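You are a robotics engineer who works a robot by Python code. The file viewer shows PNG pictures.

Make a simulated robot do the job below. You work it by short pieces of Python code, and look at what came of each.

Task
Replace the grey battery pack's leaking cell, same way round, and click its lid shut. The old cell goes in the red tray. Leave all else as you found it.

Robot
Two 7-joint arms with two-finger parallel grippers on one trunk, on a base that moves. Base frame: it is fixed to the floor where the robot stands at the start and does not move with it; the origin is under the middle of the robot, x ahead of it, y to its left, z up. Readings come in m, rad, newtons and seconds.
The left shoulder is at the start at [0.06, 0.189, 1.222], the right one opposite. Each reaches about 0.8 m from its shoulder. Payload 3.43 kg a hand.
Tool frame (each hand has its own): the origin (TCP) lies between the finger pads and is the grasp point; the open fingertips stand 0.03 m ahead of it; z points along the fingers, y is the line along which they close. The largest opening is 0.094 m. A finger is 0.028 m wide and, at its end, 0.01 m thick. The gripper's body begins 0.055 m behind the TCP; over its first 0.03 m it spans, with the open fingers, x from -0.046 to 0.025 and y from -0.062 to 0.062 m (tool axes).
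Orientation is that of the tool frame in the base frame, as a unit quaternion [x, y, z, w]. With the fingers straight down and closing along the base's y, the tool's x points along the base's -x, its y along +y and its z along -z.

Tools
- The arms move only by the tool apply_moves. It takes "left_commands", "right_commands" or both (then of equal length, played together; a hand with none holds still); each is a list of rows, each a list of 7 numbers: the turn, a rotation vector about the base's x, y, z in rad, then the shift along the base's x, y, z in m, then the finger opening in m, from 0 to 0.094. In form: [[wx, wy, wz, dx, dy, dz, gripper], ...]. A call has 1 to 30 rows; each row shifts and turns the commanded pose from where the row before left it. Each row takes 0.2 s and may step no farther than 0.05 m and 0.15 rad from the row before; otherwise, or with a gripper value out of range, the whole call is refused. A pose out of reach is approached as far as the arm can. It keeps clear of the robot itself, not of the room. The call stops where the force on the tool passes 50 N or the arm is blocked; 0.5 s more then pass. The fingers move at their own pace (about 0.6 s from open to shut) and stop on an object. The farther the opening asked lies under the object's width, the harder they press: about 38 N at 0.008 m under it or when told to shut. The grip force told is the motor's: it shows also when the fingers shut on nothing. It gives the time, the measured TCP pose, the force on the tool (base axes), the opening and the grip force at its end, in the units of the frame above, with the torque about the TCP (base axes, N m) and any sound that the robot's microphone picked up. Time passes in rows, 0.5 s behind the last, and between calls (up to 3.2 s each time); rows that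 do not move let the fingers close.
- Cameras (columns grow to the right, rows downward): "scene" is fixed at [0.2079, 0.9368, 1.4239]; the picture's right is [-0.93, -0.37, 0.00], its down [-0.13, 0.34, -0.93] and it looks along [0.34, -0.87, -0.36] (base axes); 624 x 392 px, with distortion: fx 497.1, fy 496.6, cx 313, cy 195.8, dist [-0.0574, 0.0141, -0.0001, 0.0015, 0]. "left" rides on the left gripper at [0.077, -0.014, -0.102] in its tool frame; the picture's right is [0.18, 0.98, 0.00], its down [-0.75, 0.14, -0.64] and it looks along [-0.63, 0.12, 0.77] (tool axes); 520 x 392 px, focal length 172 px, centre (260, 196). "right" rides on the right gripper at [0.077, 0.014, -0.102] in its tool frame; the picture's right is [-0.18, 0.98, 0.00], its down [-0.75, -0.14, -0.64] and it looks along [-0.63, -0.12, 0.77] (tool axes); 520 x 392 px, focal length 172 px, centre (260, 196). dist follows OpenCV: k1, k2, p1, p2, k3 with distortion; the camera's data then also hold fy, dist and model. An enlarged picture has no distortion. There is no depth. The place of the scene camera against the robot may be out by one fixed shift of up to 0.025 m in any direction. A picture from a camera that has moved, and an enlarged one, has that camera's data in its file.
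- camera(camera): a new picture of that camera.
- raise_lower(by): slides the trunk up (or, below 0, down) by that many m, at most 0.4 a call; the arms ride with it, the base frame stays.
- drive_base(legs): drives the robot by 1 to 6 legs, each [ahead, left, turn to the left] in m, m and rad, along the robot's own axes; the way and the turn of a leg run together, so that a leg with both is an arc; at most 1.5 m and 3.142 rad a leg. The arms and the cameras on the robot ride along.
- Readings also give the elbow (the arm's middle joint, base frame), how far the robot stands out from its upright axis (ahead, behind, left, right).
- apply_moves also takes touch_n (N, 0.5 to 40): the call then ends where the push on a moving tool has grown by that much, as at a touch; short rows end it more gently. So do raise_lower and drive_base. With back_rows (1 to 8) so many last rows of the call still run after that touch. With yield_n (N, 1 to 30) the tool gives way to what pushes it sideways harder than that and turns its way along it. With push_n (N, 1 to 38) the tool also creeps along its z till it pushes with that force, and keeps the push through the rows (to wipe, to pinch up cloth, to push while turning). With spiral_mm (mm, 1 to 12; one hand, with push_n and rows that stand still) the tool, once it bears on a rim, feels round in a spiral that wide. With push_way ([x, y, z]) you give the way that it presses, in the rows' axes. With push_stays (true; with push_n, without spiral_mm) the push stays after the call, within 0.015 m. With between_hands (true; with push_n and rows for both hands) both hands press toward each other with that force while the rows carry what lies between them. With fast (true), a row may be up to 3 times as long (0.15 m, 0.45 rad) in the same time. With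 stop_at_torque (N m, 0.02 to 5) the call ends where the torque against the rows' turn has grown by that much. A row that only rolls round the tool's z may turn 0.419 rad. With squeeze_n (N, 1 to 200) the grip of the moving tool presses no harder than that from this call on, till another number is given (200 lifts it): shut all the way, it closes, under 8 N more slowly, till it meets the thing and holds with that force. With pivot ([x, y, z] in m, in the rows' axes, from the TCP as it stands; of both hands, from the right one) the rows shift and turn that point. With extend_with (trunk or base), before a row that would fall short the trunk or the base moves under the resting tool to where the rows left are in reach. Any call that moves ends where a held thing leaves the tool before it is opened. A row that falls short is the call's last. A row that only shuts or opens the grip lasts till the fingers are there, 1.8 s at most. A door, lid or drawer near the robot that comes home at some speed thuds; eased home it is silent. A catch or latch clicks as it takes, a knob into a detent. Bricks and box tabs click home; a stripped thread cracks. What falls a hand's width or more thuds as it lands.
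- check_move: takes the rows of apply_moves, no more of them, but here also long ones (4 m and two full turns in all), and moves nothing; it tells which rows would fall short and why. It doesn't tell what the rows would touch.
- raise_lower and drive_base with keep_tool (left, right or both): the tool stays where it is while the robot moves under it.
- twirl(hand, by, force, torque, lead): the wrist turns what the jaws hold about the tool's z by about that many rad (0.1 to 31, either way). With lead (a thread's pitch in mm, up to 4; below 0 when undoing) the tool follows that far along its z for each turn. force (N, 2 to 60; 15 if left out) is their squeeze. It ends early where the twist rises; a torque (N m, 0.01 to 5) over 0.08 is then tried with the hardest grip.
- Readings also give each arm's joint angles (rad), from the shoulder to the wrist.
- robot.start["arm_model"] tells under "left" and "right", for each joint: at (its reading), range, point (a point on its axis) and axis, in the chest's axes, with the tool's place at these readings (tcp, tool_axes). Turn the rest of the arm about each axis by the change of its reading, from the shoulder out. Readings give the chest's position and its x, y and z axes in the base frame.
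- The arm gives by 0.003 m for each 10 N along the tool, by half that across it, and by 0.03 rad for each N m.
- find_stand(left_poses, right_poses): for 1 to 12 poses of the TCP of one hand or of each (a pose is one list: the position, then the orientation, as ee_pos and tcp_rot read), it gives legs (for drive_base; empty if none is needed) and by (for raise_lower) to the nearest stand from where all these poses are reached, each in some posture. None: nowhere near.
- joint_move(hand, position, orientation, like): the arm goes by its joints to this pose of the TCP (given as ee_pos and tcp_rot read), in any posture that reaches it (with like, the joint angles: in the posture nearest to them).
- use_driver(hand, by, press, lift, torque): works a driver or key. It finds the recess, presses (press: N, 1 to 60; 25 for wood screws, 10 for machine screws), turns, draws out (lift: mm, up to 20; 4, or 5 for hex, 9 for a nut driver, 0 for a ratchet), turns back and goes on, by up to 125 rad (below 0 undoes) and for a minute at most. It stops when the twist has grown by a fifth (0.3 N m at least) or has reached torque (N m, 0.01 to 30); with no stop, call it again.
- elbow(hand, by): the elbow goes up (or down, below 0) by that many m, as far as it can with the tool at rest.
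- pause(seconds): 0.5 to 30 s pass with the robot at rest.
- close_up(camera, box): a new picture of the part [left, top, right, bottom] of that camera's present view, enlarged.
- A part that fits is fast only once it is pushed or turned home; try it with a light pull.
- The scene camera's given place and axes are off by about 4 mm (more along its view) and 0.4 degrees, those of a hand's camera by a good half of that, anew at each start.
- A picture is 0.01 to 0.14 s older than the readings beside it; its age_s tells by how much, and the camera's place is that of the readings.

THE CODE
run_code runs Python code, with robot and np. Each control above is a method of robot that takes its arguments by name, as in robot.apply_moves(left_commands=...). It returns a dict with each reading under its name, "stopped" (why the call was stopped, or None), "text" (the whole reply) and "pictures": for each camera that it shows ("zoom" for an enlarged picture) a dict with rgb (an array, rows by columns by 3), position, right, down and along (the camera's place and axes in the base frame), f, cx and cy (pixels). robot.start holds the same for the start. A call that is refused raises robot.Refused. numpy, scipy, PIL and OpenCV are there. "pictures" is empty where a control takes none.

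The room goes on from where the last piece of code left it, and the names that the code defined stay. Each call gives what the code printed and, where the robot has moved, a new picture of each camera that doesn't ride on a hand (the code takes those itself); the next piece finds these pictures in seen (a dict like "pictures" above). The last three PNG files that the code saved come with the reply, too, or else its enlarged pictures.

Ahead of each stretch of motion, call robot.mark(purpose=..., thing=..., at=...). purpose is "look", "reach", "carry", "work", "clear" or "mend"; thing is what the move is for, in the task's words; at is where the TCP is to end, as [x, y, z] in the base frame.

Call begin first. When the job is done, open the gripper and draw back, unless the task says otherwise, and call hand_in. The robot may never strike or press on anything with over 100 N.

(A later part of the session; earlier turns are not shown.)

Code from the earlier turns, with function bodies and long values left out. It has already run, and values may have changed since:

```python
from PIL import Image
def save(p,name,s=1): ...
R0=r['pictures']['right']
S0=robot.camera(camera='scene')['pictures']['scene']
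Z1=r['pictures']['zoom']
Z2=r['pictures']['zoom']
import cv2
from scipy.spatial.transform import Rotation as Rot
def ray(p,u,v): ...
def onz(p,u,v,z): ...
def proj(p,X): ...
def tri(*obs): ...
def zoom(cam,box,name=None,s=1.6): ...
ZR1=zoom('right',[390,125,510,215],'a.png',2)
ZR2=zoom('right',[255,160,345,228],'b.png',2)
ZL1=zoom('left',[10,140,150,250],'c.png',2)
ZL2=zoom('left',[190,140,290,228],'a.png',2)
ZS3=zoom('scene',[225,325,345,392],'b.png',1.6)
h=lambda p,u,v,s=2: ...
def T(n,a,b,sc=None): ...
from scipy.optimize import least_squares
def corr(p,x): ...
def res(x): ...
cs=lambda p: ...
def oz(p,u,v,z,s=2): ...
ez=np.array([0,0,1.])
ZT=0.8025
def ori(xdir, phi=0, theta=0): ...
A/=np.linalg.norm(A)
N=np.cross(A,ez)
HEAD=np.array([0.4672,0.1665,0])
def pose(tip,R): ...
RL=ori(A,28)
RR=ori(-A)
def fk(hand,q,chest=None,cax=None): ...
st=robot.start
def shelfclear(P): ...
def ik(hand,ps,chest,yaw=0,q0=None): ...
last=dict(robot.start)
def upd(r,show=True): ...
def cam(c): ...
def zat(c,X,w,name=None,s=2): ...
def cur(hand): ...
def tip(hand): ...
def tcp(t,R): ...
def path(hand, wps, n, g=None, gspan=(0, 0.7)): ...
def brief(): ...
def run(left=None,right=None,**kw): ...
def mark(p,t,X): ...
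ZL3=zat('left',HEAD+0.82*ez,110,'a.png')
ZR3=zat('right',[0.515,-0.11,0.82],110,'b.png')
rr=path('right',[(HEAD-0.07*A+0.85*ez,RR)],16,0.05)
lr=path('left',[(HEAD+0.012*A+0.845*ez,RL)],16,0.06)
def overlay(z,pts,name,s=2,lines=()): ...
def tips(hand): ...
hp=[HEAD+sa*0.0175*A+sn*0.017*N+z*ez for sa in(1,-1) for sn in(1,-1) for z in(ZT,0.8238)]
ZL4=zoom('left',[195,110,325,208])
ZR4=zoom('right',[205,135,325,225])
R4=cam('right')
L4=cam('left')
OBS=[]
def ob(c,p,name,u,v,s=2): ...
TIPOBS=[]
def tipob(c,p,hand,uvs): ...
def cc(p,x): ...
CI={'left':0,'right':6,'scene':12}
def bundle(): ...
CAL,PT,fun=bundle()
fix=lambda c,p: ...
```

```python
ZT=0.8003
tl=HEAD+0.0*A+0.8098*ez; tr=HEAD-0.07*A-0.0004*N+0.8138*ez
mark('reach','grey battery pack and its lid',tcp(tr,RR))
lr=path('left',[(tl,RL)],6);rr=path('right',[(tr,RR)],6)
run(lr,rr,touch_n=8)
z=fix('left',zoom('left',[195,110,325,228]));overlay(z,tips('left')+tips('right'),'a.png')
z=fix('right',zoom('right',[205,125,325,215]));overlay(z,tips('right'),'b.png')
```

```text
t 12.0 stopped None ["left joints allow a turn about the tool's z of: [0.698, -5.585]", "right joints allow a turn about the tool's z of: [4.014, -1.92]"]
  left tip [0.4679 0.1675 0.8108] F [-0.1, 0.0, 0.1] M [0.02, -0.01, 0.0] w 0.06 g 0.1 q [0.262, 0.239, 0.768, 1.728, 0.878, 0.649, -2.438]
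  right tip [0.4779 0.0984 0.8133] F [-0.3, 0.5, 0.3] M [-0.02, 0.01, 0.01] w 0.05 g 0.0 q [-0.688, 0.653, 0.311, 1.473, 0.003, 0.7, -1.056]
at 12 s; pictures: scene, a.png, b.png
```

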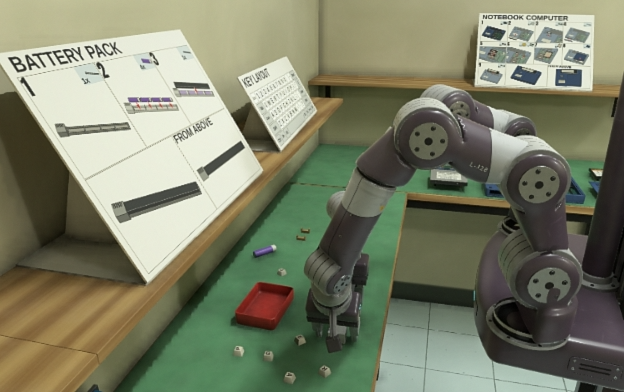

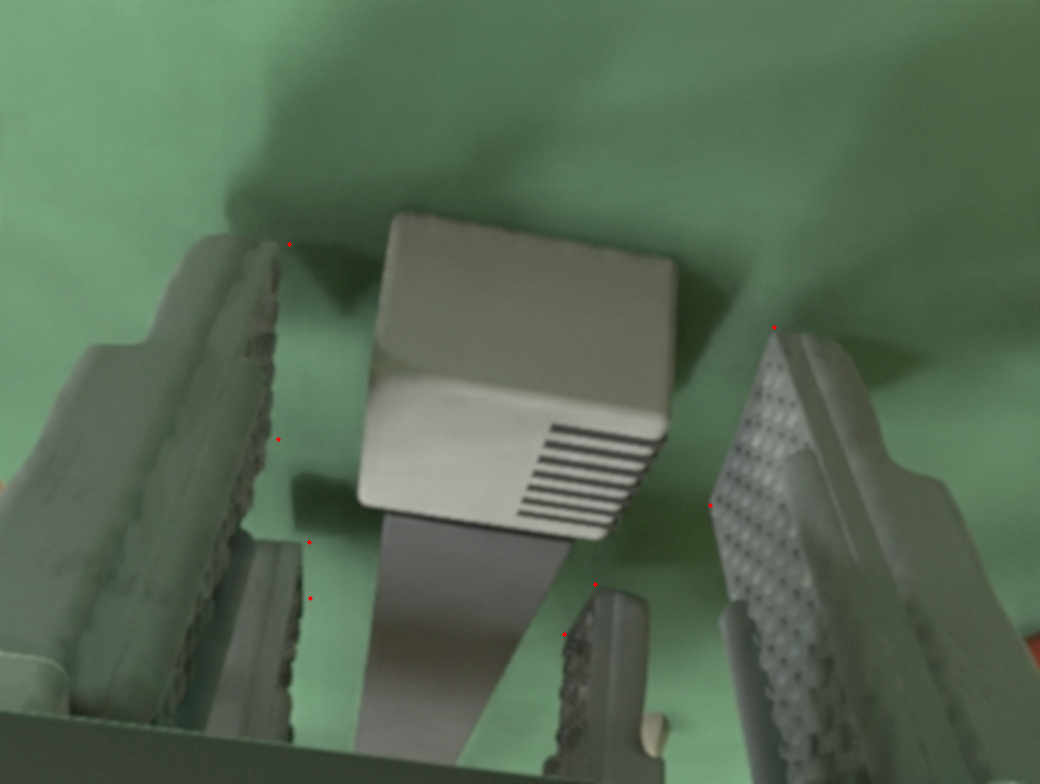

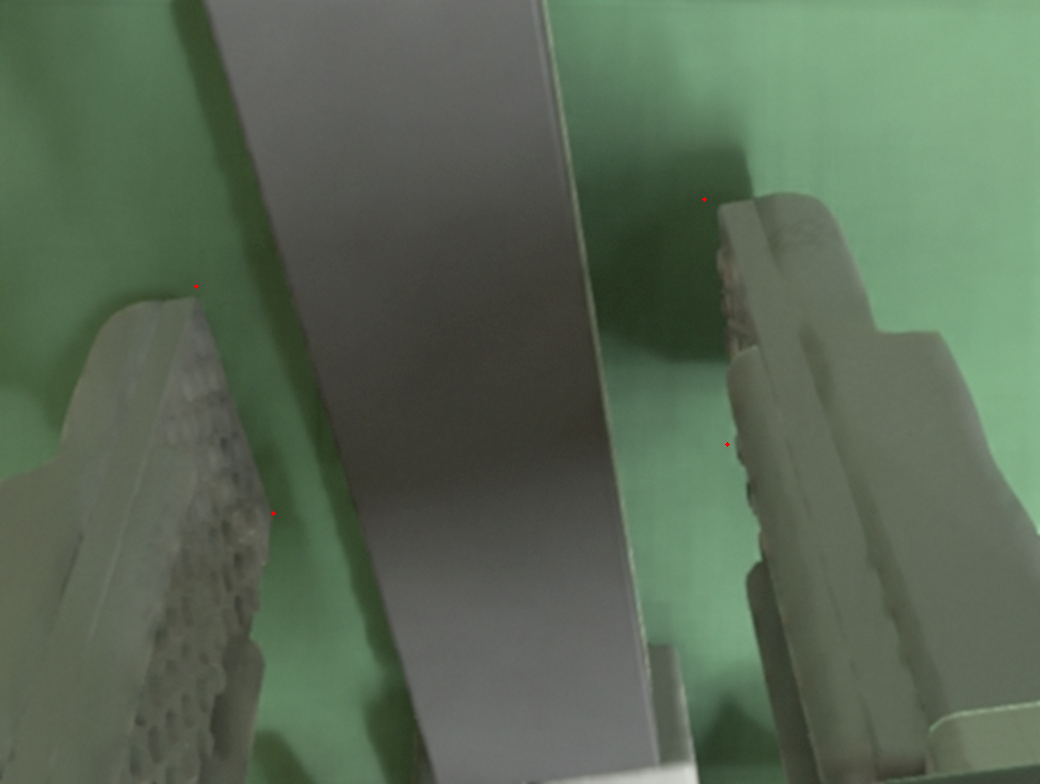

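```python
def row(d=(0,0,0),g=0,w=(0,0,0)): return [*w,*d,g]
mark('work','grey battery pack (hold it down)',cur('left')[0])
run([row(-0.0007*N,0)]+[row(g=0)]*3,[row(0.0006*N,0.05)]+[row(g=0)]*3)
run([row((0,0,-0.001),0)]*4+[row(g=0)]*2)
```

```text
t 13.4 stopped None ["left joints allow a turn about the tool's z of: [0.698, -5.585]", "right joints allow a turn about the tool's z of: [4.014, -1.92]"]
  left tip [0.4675 0.1686 0.8113] F [0.4, 1.3, 0.0] M [0.01, -0.04, -0.07] w 0.0338 g 38.4 q [0.265, 0.239, 0.77, 1.726, 0.876, 0.653, -2.44]
  right tip [0.4785 0.0972 0.8136] F [0.3, -1.4, -0.2] M [0.0, 0.01, 0.04] w 0.0262 g 38.3 q [-0.684, 0.654, 0.309, 1.468, 0.005, 0.705, -1.066]
t 14.7 stopped None ["left joints allow a turn about the tool's z of: [0.698, -5.585]"]
  left tip [0.4674 0.1686 0.8112] F [0.2, 1.2, 11.4] M [0.02, 0.03, -0.07] w 0.0338 g 37.8 q [0.267, 0.241, 0.77, 1.724, 0.876, 0.653, -2.44]
  right tip [0.4785 0.0972 0.8136] F [-0.1, -0.8, 1.2] M [0.02, 0.02, 0.08] w 0.0262 g 38.1 q [-0.684, 0.656, 0.309, 1.466, 0.005, 0.705, -1.066]
at 15 s; pictures: scene
```

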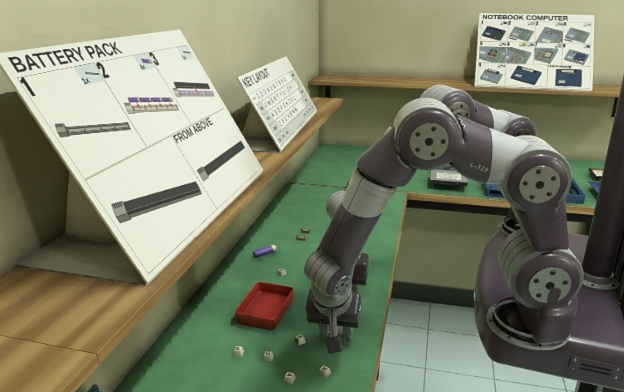

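```python
LID0=cur('right');LIDtip0=tip('right');LEFT0=cur('left')
ZLID0=zoom('right',[180,0,350,230]);ZLL0=zoom('left',[195,110,325,228]);RLID0=cam('right')
mark('work','lid',LID0[0]+0.012*ez)
run([row((0,0,-0.001),0)]*2+[row(g=0)]*8,[row((0,0,0.0015),0)]*8+[row(g=0)]*2,touch_n=22)
z=fix('left',zoom('left',[195,110,325,228]));overlay(z,[],'a.png')
save(cam('right'),'b.png',2)
```

```text
t 16.9 stopped None ["left joints allow a turn about the tool's z of: [0.698, -5.585]", "right joints allow a turn about the tool's z of: [4.014, -1.92]", 'heard: pop']
  left tip [0.4674 0.1685 0.8112] F [-0.8, 0.5, 16.4] M [-0.01, 0.07, -0.05] w 0.0338 g 38.0 q [0.269, 0.243, 0.771, 1.721, 0.878, 0.656, -2.443]
  right tip [0.4781 0.0976 0.8247] F [0.1, -0.2, 0.2] M [0.03, -0.04, -0.01] w 0.0262 g 38.3 q [-0.684, 0.634, 0.3, 1.475, 0.005, 0.728, -1.063]
at 17 s; pictures: scene, a.png, b.png
```

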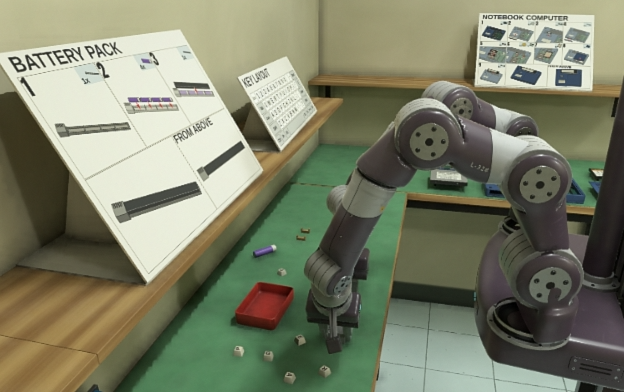

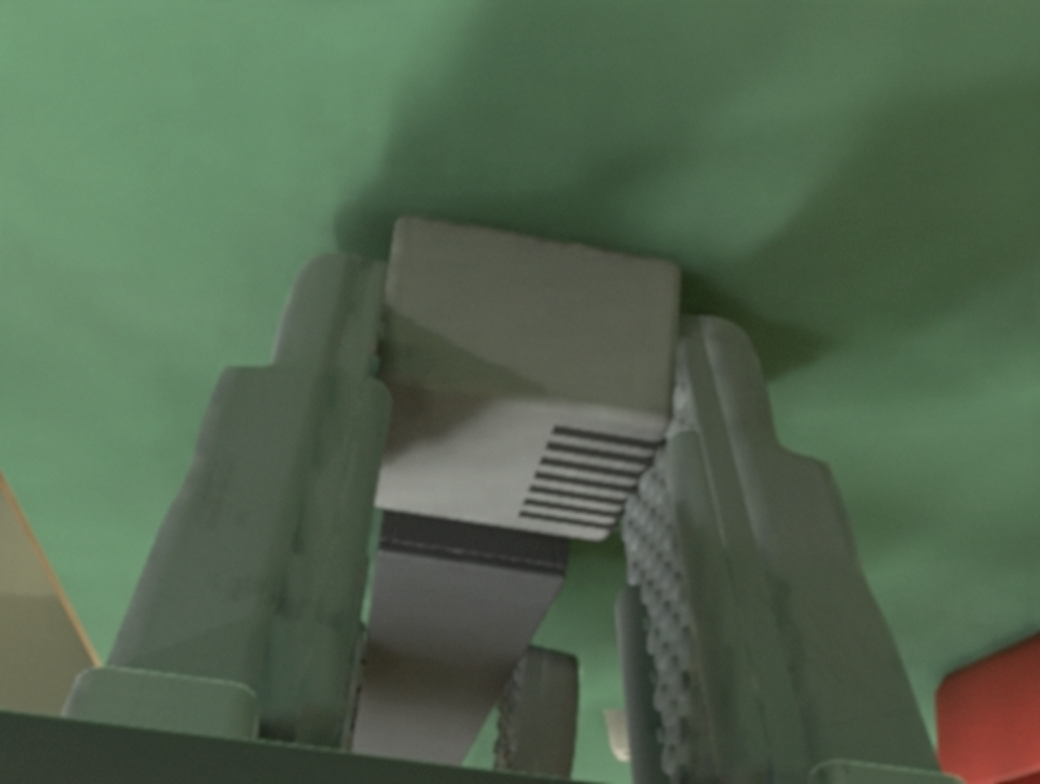

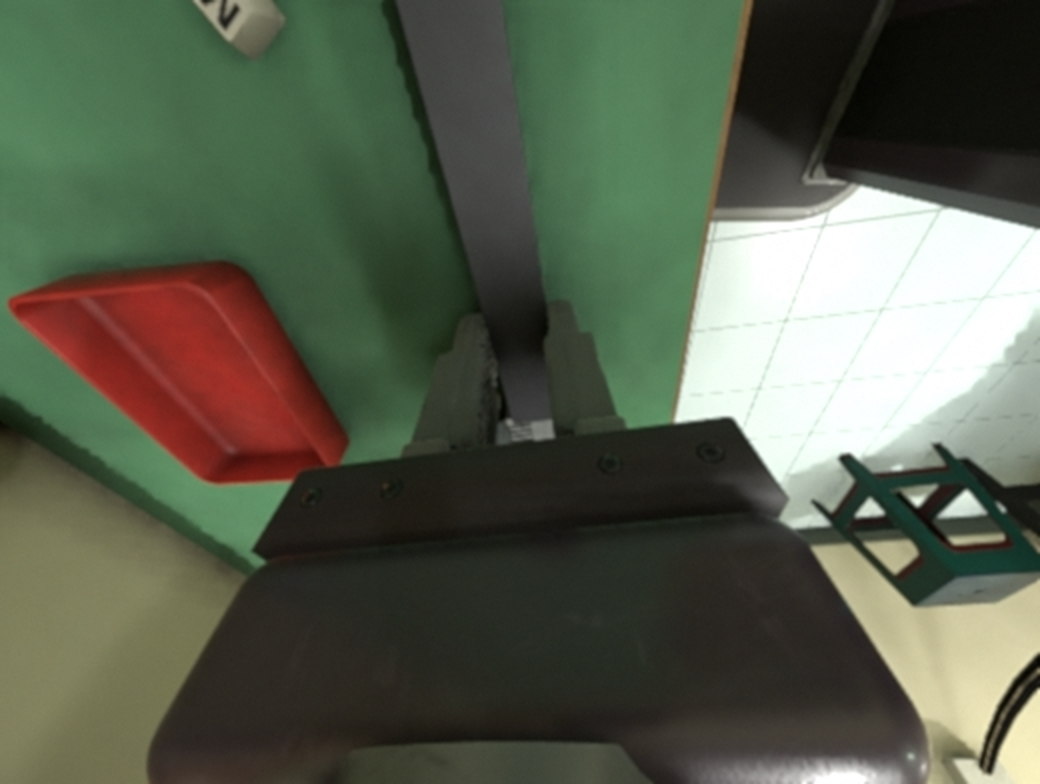

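```python
z=zoom('right',[180,0,350,230])
im=np.hstack([ZLID0['rgb'][:,130:390],z['rgb'][:,130:390]]);Image.fromarray(im).resize((1040,784),Image.LANCZOS).save('a.png')
def edges(z,v):
    r=z['rgb'][v-2:v+3].astype(float).mean(0);g=(r[:,1]-r[:,2])/(r.sum(1)+1)
    c=250;th=0.05
    i=c
    while g[i]<th:i-=1
    j=c
    while g[j]<th:j+=1
    return round(i+(g[i]-th)/(g[i]-g[i+1]),1),round(j-(g[j]-th)/(g[j]-g[j-1]),1)
for v in (5,60,120,180,230):print(v,edges(ZLID0,v),edges(z,v))
print('bench edge',[ (oz(fix('right',R4),*uv,ZT)-HEAD)@np.c_[A,N] for uv in [(715,5),(690,200),(665,390)]])
```

```text
5 (np.float64(820.9), np.float64(217.4)) (np.float64(122.8), np.float64(228.9))
60 (np.float64(209.3), np.float64(70.9)) (np.float64(307.6), np.float64(186.1))
120 (np.float64(175.5), np.float64(253.8)) (np.float64(178.4), np.float64(252.7))
180 (np.float64(192.3), np.float64(262.2)) (np.float64(195.3), np.float64(261.5))
230 (np.float64(206.6), np.float64(268.7)) (np.float64(209.8), np.float64(268.4))
bench edge [array([-0.1633, -0.0881]), array([-0.1004, -0.087 ]), array([ 0.0174, -0.0843])]
at 17 s; pictures: a.png
```

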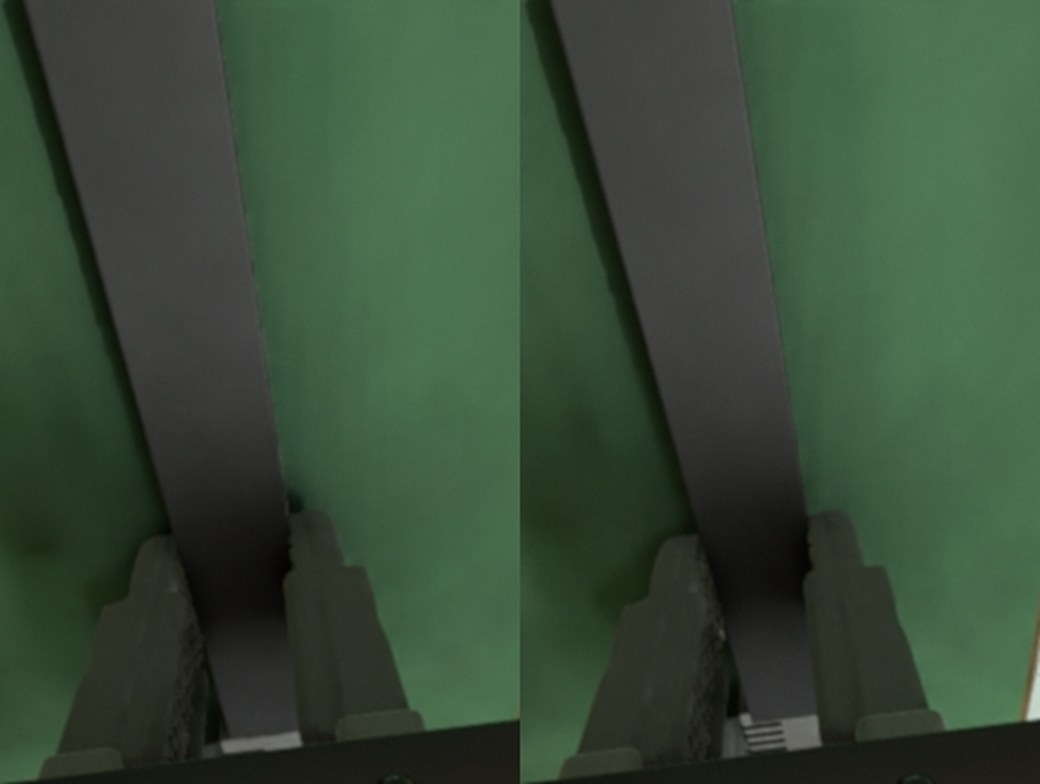

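```python
Rr=cur('right')[1]
lidspot=HEAD-0.095*A-0.053*N
mark('carry','lid',tcp(lidspot+0.804*ez,Rr))
t=tip('right')
run(right=path('right',[(t+0.02*ez,Rr),(HEAD-0.083*A-0.027*N+0.853*ez,Rr),(lidspot+0.84*ez,Rr),(lidspot+0.825*ez,Rr)],12))
z=fix('left',zoom('left',[160,110,320,230]));overlay(z,[],'a.png');ZL5=z
R5=fix('right',cam('right'));save(R5,'b.png',2)
ZS9=zat('scene',[0.45,0.0,0.82],130,'c.png',1.6)
```

```text
t 19.7 stopped None ["right joints allow a turn about the tool's z of: [4.014, -1.92]"]
  left tip [0.4673 0.1684 0.8112] F [0.6, 1.2, 16.6] M [-0.01, 0.05, 0.0] w 0.0338 g 38.0 q [0.269, 0.243, 0.771, 1.721, 0.88, 0.654, -2.443]
  right tip [0.4317 0.0628 0.8282] F [0.1, -0.1, -0.6] M [0.0, 0.02, -0.01] w 0.0262 g 37.3 q [-0.691, 0.45, 0.391, 1.703, 0.005, 0.592, -1.059]
at 20 s; pictures: scene, a.png, b.png, c.png
```

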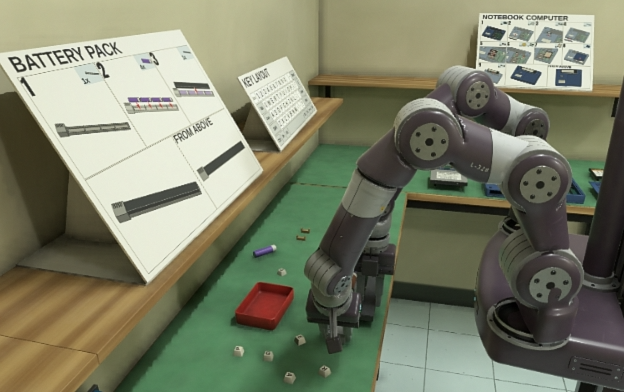

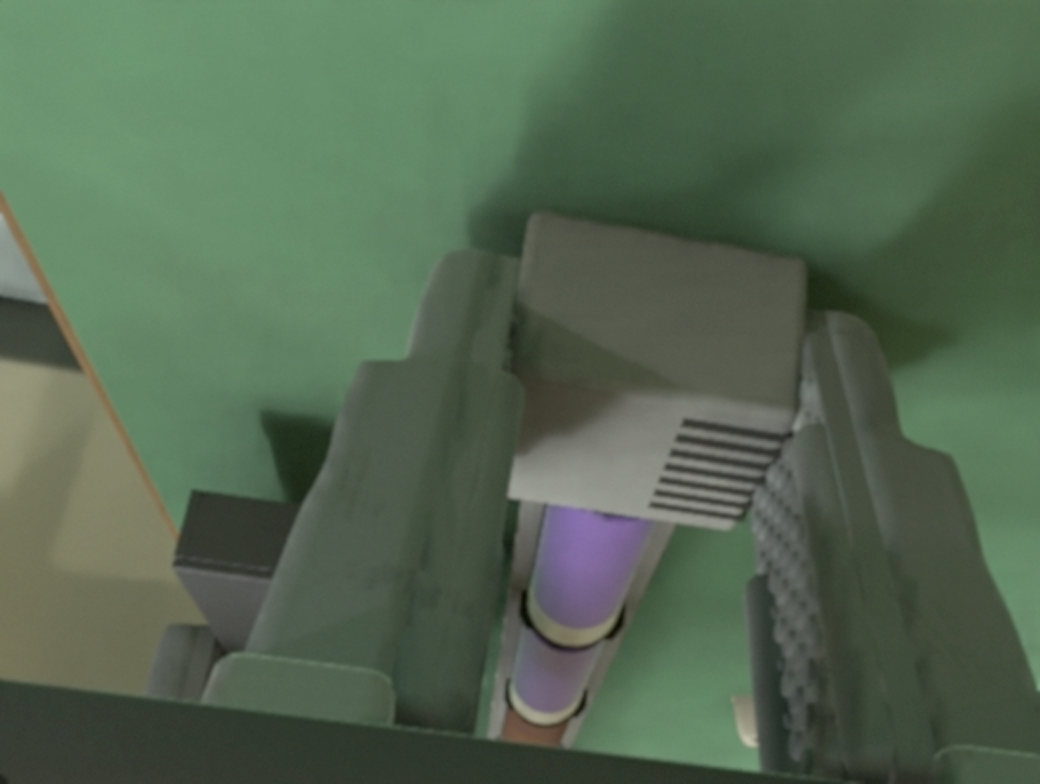

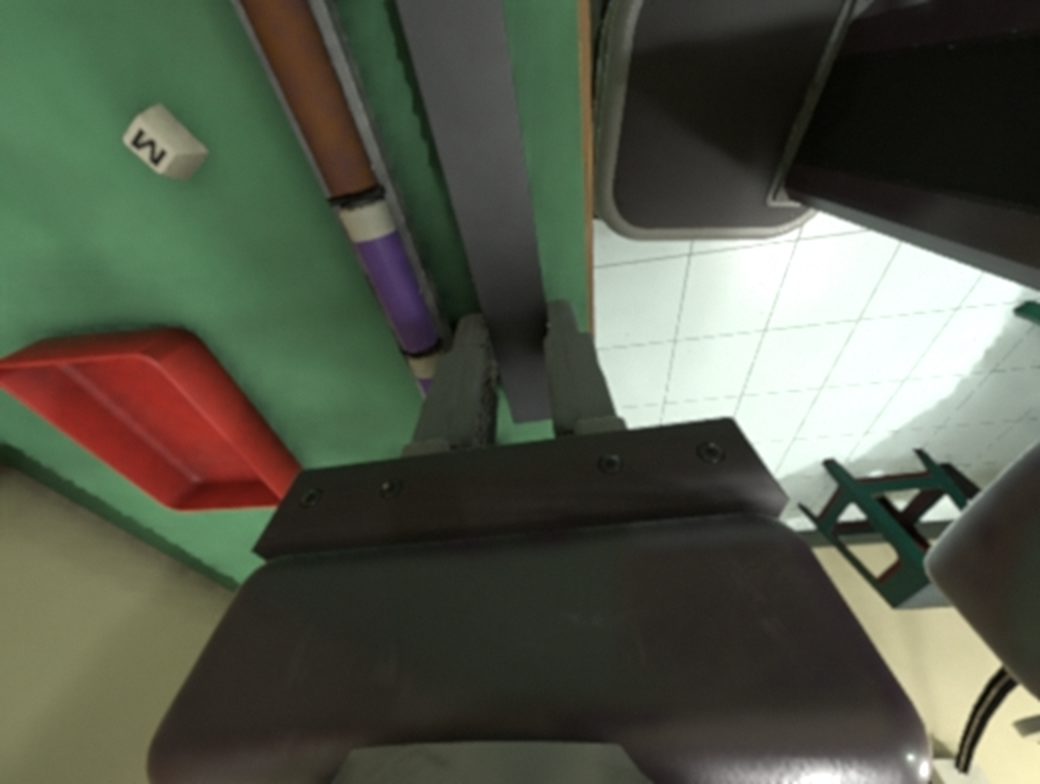

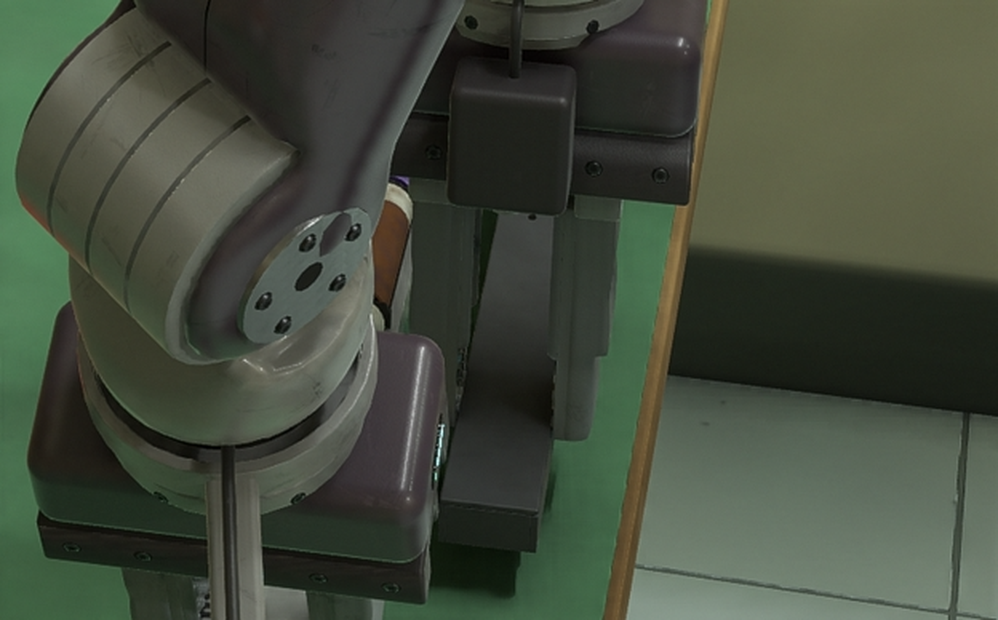

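```python
ZR5=fix('right',zoom('right',[130,55,240,138]));overlay(ZR5,[],'a.png')
run(right=[row((0,0,-0.005),0)]*4+[row((0,0,-0.001),0)]*7,touch_n=3)
ZR6=fix('right',zoom('right',[110,55,230,145]));overlay(ZR6,[],'b.png')
ZS9=zat('scene',[0.45,0.0,0.82],130,'c.png',1.6)
```

```text
t 21.2 stopped stopped in row 5 (right hand): the force on the tool changed by as much as was asked; the commanded pose now lies on the row's line, as far along as the tool got ["right joints allow a turn about the tool's z of: [4.014, -1.92]", "stopped in row 5 (right hand): the force on the tool changed by as much as was asked; the commanded pose now lies on the row's line, as far along as the tool got"]
  left tip [0.4679 0.1685 0.8106] F [0.3, -1.0, -0.7] M [0.19, -0.05, -0.01] w 0.0338 g 38.0 q [0.269, 0.241, 0.77, 1.723, 0.874, 0.656, -2.44]
  right tip [0.4331 0.0643 0.8118] F [0.1, 0.4, -0.2] M [0.02, 0.0, 0.01] w 0.0262 g 37.9 q [-0.693, 0.483, 0.408, 1.691, 0.005, 0.555, -1.056]
at 21 s; pictures: scene, a.png, b.png, c.png
```

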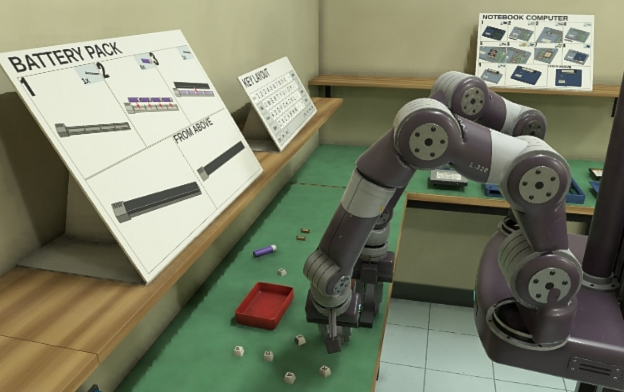

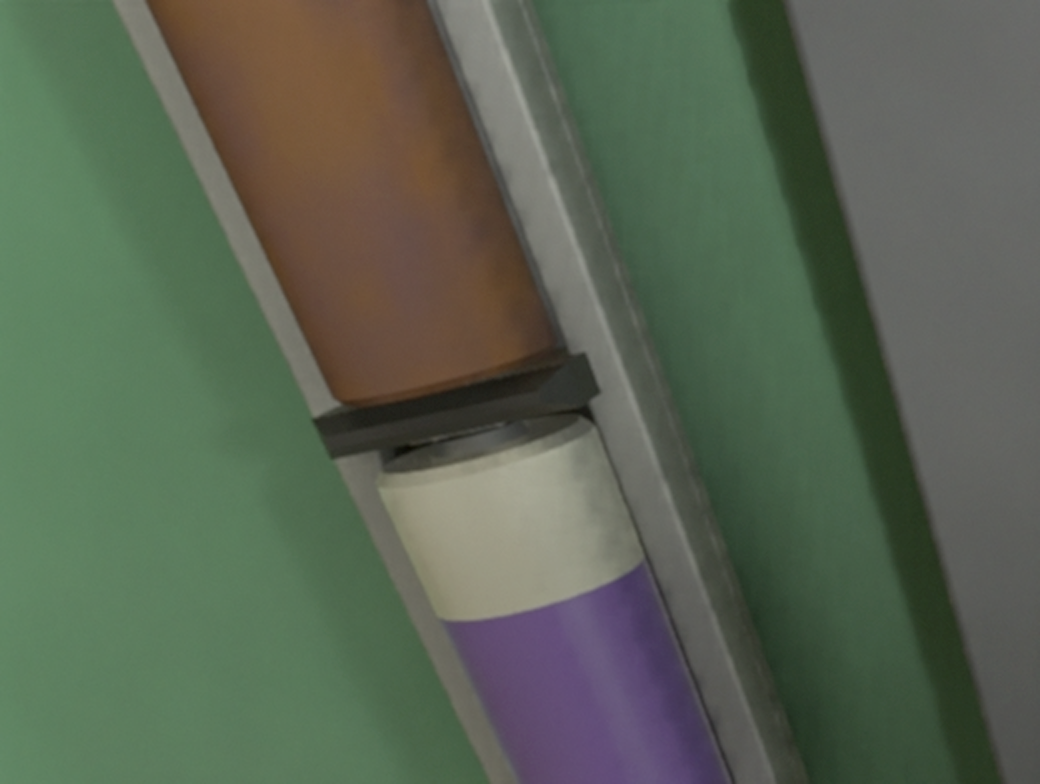

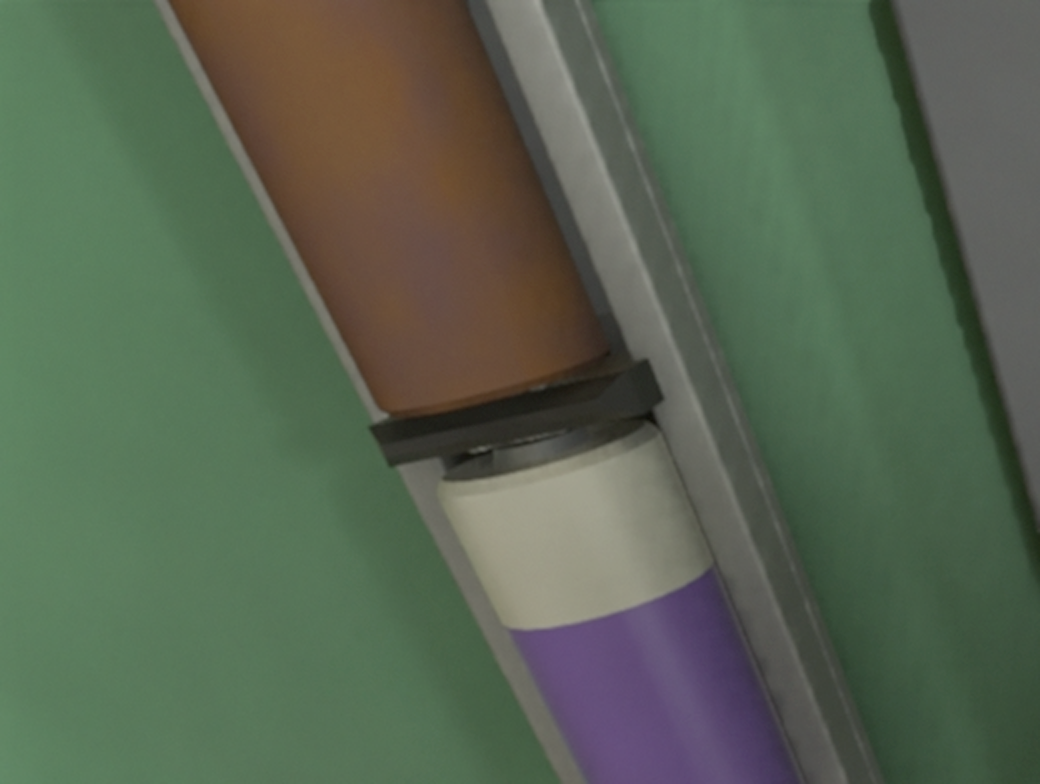

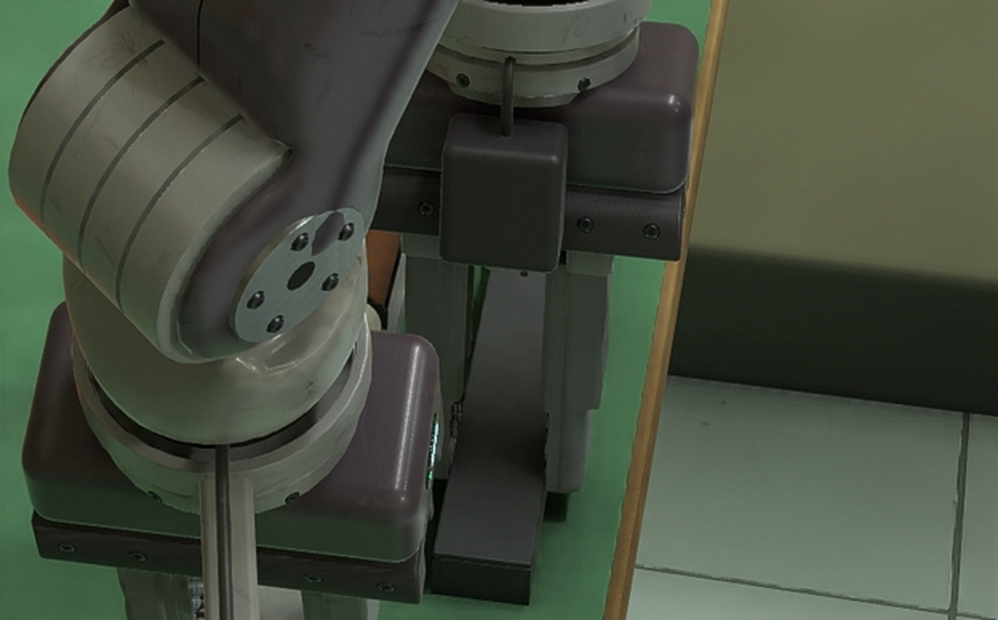

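```python
ZR7=fix('right',zoom('right',[170,0,290,90]));overlay(ZR7,[],'a.png')
ZR8=fix('right',zoom('right',[205,130,325,220]));overlay(ZR8,[],'b.png')
ZL6=fix('left',zoom('left',[160,150,250,218]));overlay(ZL6,[],'c.png')
print((cur('right')[1]*RR.inv()).as_rotvec())
```

```text
[0.0056 0.0005 0.0051]
at 21 s; pictures: a.png, b.png, c.png
```

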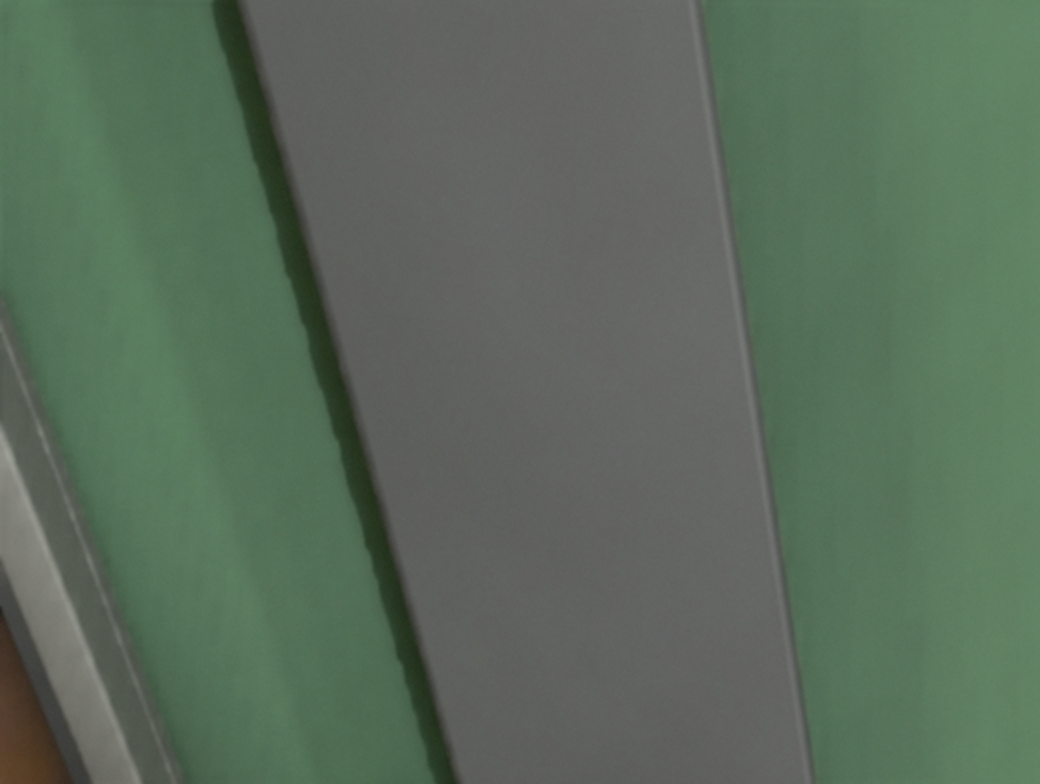

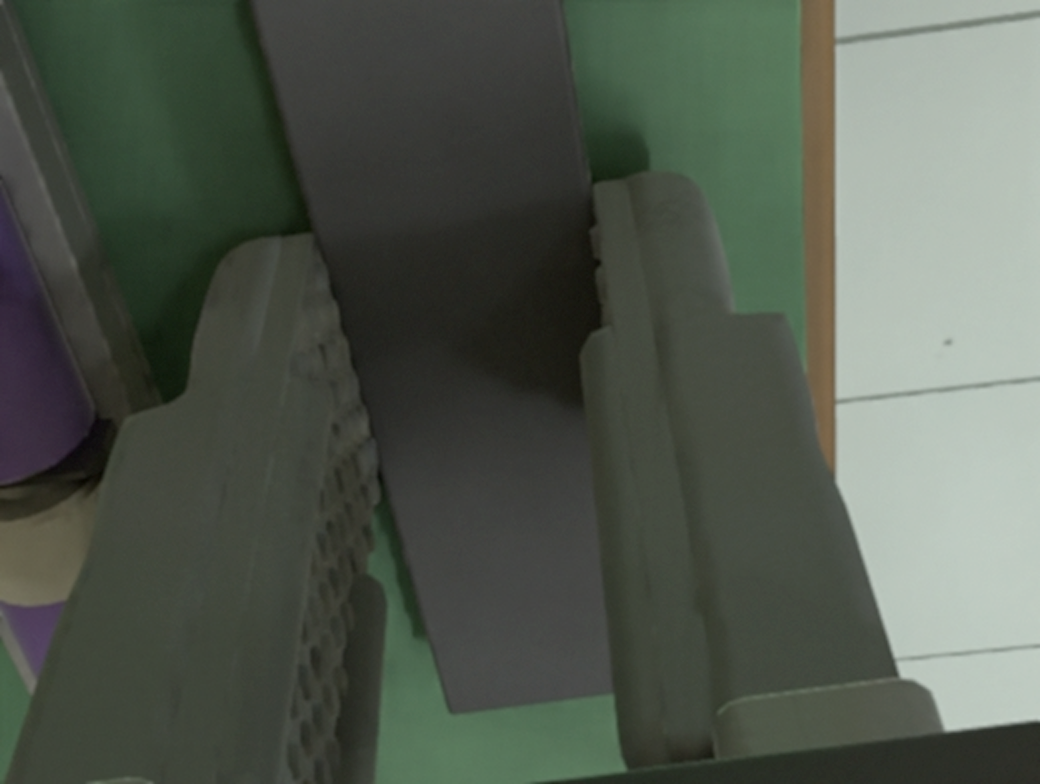

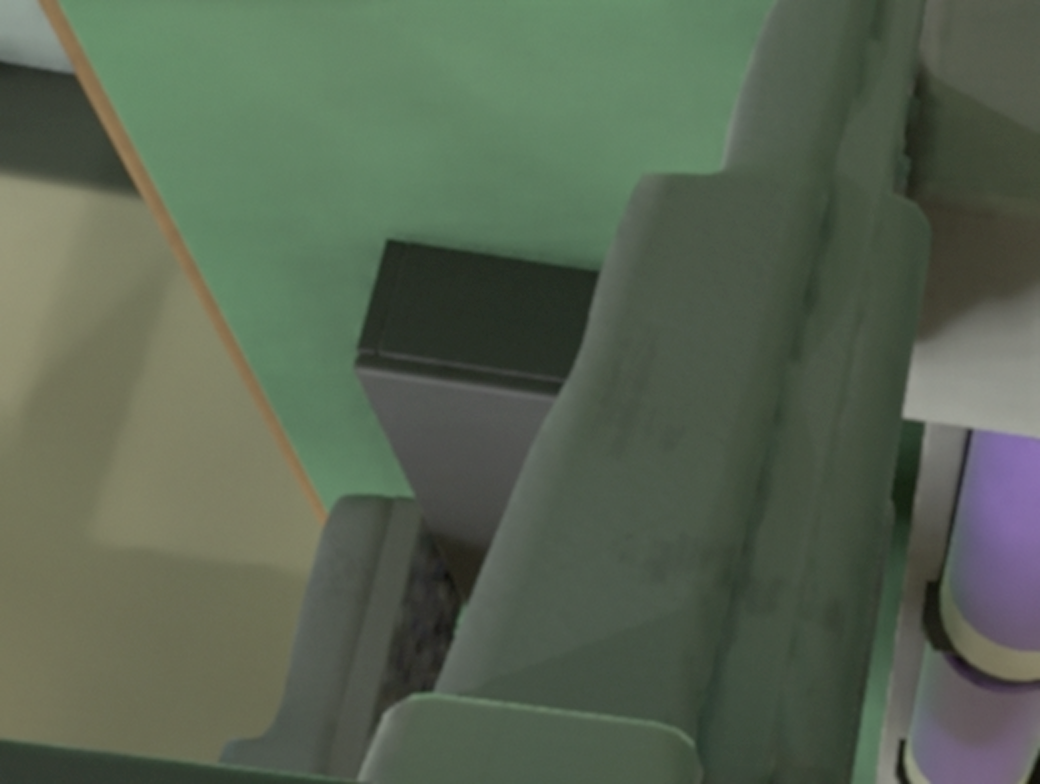

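```python
def an(X): return np.array([(X-HEAD)@A,(X-HEAD)@N,X[2]])
def uncs(p):
    q=dict(p)
    for k in('position','right','down','along'):q[k]=S0[k]
    return q
cs=lambda p:fix('scene',uncs(p))
s9=cs(ZS9)
for nm,o in dict(near_top=[h(ZL6,355,365),h(s9,531,566,1.6)],near_bot=[h(ZL6,387,240),h(s9,529,605,1.6)],far_top=[h(ZR8,450,713),h(s9,433,555,1.6)]).items():
    X,e=tri(*o);print(nm,an(X),e)
for z in(0.812,0.815,0.818,0.821):
    print(z,[np.round([an(oz(p,*l,z))[0],an(oz(p,*l,z))[1]-an(oz(p,*r,z))[1]],4) for p,l,r in[(ZR7,(240,0),(701,0)),(ZR7,(456,783),(814,783)),(ZR8,(251,0),(565,0))]])
for z in(0.8227,):
    print(z,[np.round([an(oz(p,*l,z))[0],an(oz(p,*l,z))[1],an(oz(p,*r,z))[1]],4) for p,l,r in[(fix('right',ZR4),(323,0),(572,0))]])
```

```text
near_top [-0.0442 -0.0652  0.8115] [0.0, 0.0]
near_bot [-0.0444 -0.0653  0.7982] [0.0003, 0.0003]
far_top [-0.0416 -0.0397  0.8129] [0.0011, 0.0011]
0.812 [array([-0.1982,  0.0269]), array([-0.1574,  0.027 ]), array([-0.1311,  0.0271])]
0.815 [array([-0.1976,  0.0263]), array([-0.1577,  0.0264]), array([-0.132 ,  0.0265])]
0.818 [array([-0.197 ,  0.0257]), array([-0.1581,  0.0258]), array([-0.1329,  0.0259])]
0.821 [array([-0.1964,  0.0251]), array([-0.1584,  0.0252]), array([-0.1339,  0.0253])]
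0.8227 [array([-0.0938,  0.0129, -0.0137])]
at 21 s; pictures: none, as the robot has not moved
```

```python
for nm,o in dict(div_far=[h(ZR5,331,458),h(ZR6,392,465)],div_near=[h(ZR5,599,392),h(ZR6,664,400)]).items():
    print(nm,an(onz(*o[0],0.8098)),an(onz(*o[1],0.8098)))
C3=HEAD-0.193*A-0.0006*N
mark('clear','lid',tcp(tip('right')+0.02*ez,RR))
run(right=[row(g=0.036)]*2)
mark('reach','leaking cell',tcp(C3+0.8105*ez,RR))
t=tip('right')
run(right=path('right',[(t+0.02*ez,RR),(HEAD-0.135*A-0.03*N+0.85*ez,RR),(C3+0.842*ez,RR),(C3+0.83*ez,RR)],12))
R9=fix('right',cam('right'));save(R9,'a.png',2)
ZR9=fix('right',zoom('right',[175,95,345,223]));overlay(ZR9,tips('right'),'b.png')
```

```text
div_far [-0.1563  0.0115  0.8098] [-0.1553  0.0114  0.8098]
div_near [-0.1568 -0.0128  0.8098] [-0.1556 -0.013   0.8098]
t 22.0 stopped None ["right joints allow a turn about the tool's z of: [4.014, -1.92]"]
  left tip [0.4677 0.1685 0.8106] F [-0.4, 0.7, 0.8] M [-0.01, -0.04, -0.01] w 0.0338 g 37.8 q [0.269, 0.243, 0.77, 1.723, 0.874, 0.656, -2.44]
  right tip [0.4332 0.0638 0.8114] F [0.3, 0.8, -0.1] M [0.02, 0.02, 0.03] w 0.0361 g 0.1 q [-0.691, 0.485, 0.41, 1.689, 0.005, 0.553, -1.058]
t 24.8 stopped None ["right joints allow a turn about the tool's z of: [4.189, -1.571]"]
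  left tip [0.4677 0.1685 0.8106] F [0.1, -0.3, 0.4] M [-0.02, -0.04, -0.02] w 0.0338 g 37.8 q [0.269, 0.241, 0.77, 1.723, 0.874, 0.656, -2.442]
  right tip [ 0.4999 -0.0247  0.8283] F [-0.9, -0.1, 0.6] M [-0.02, 0.0, -0.01] w 0.0361 g 0.0 q [-0.417, 0.478, 0.38, 1.656, 0.005, 0.627, -1.325]
at 25 s; pictures: scene, a.png, b.png
```

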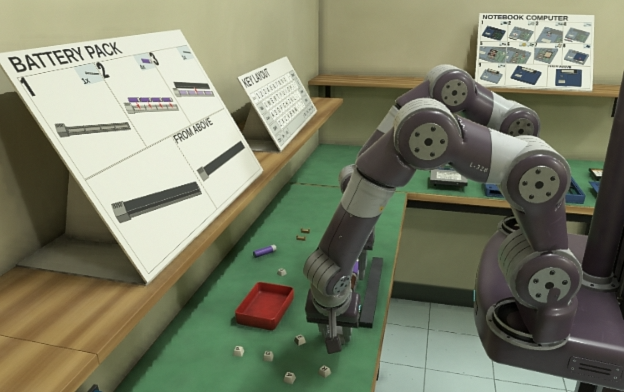

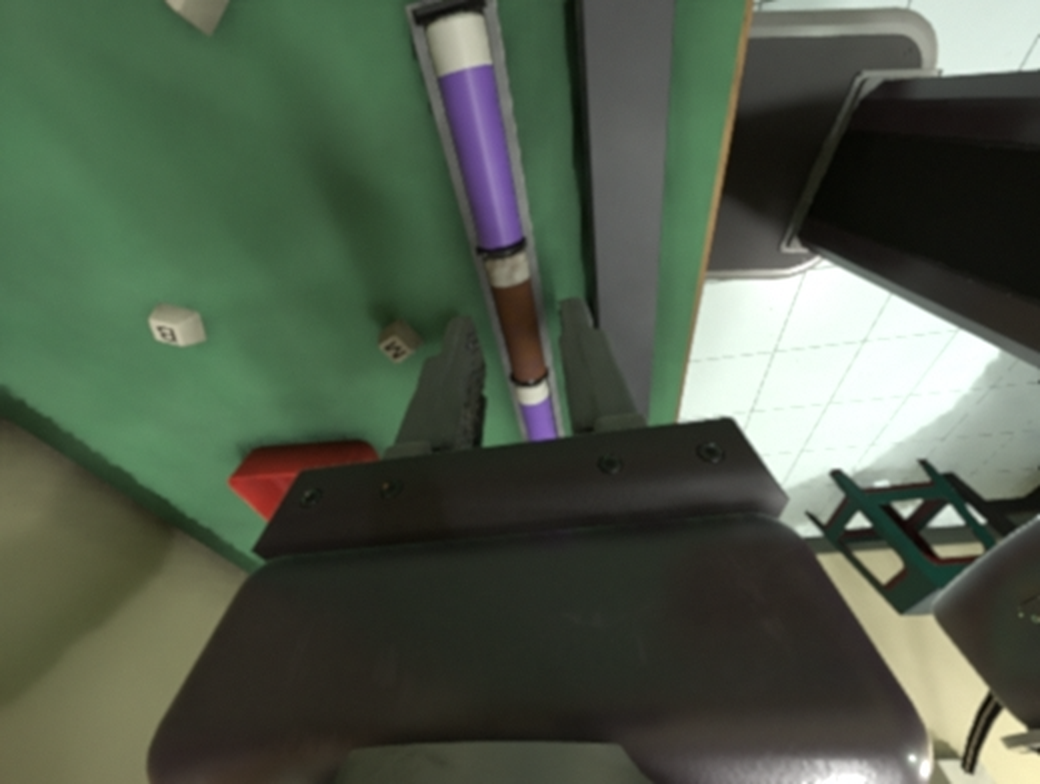

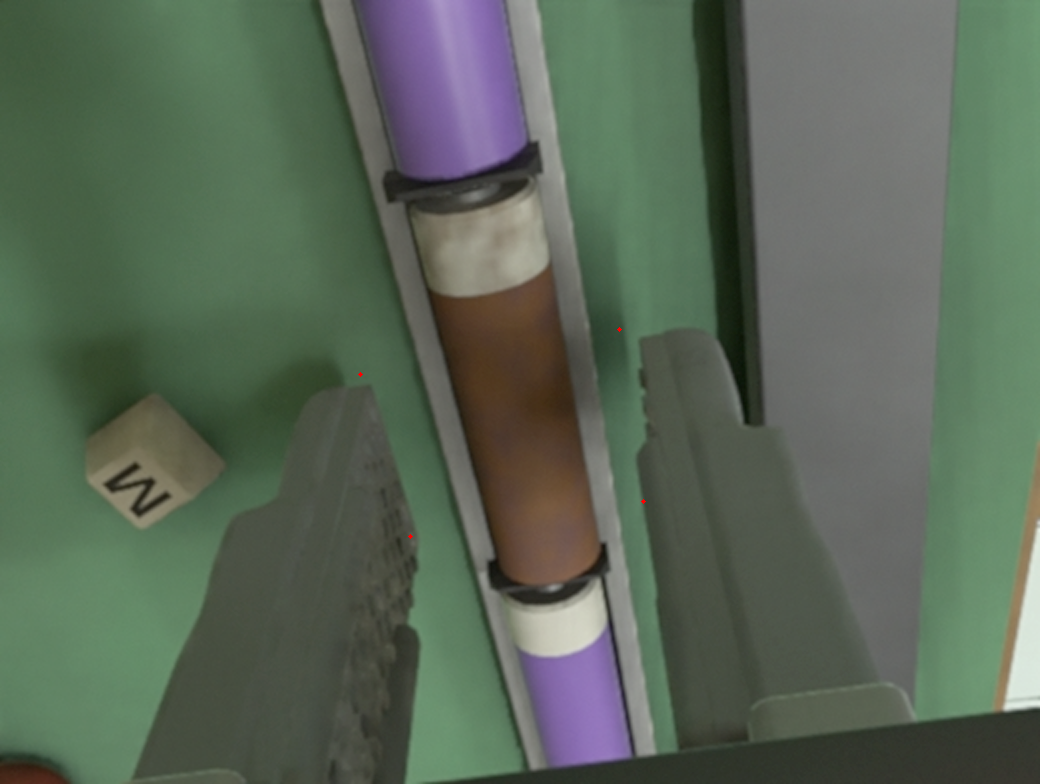

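```python
p=cam('right');pp,R=cur('right');print(R.inv().apply(p['position']-pp),R.inv().apply(p['along']))
print(LID0[1].inv().apply(RLID0['position']-LID0[0]),LID0[1].inv().apply(RLID0['along']))
c,p,pp,R=TIPOBS[-1][:4];print(R.inv().apply(p['position']-pp),R.inv().apply(p['along']))
R=Rot.from_quat(st['right_tcp_rot']);print(R.inv().apply(R0['position']-st['right_ee_pos']),R.inv().apply(R0['along']))
ZR10=fix('right',zoom('right',[200,112,320,202]));overlay(ZR10,tips('right'),'a.png')
ZR11=fix('right',zoom('right',[180,0,280,75]));overlay(ZR11,[],'b.png')
```

```text
[ 0.0749  0.0155 -0.1021] [-0.6314 -0.1184  0.7663]
[ 0.0754  0.0136 -0.1022] [-0.6336 -0.1153  0.765 ]
[ 0.0771  0.0139 -0.1033] [-0.6325 -0.1188  0.7655]
[ 0.0774  0.0148 -0.1011] [-0.6317 -0.1183  0.7661]
at 25 s; pictures: a.png, b.png
```

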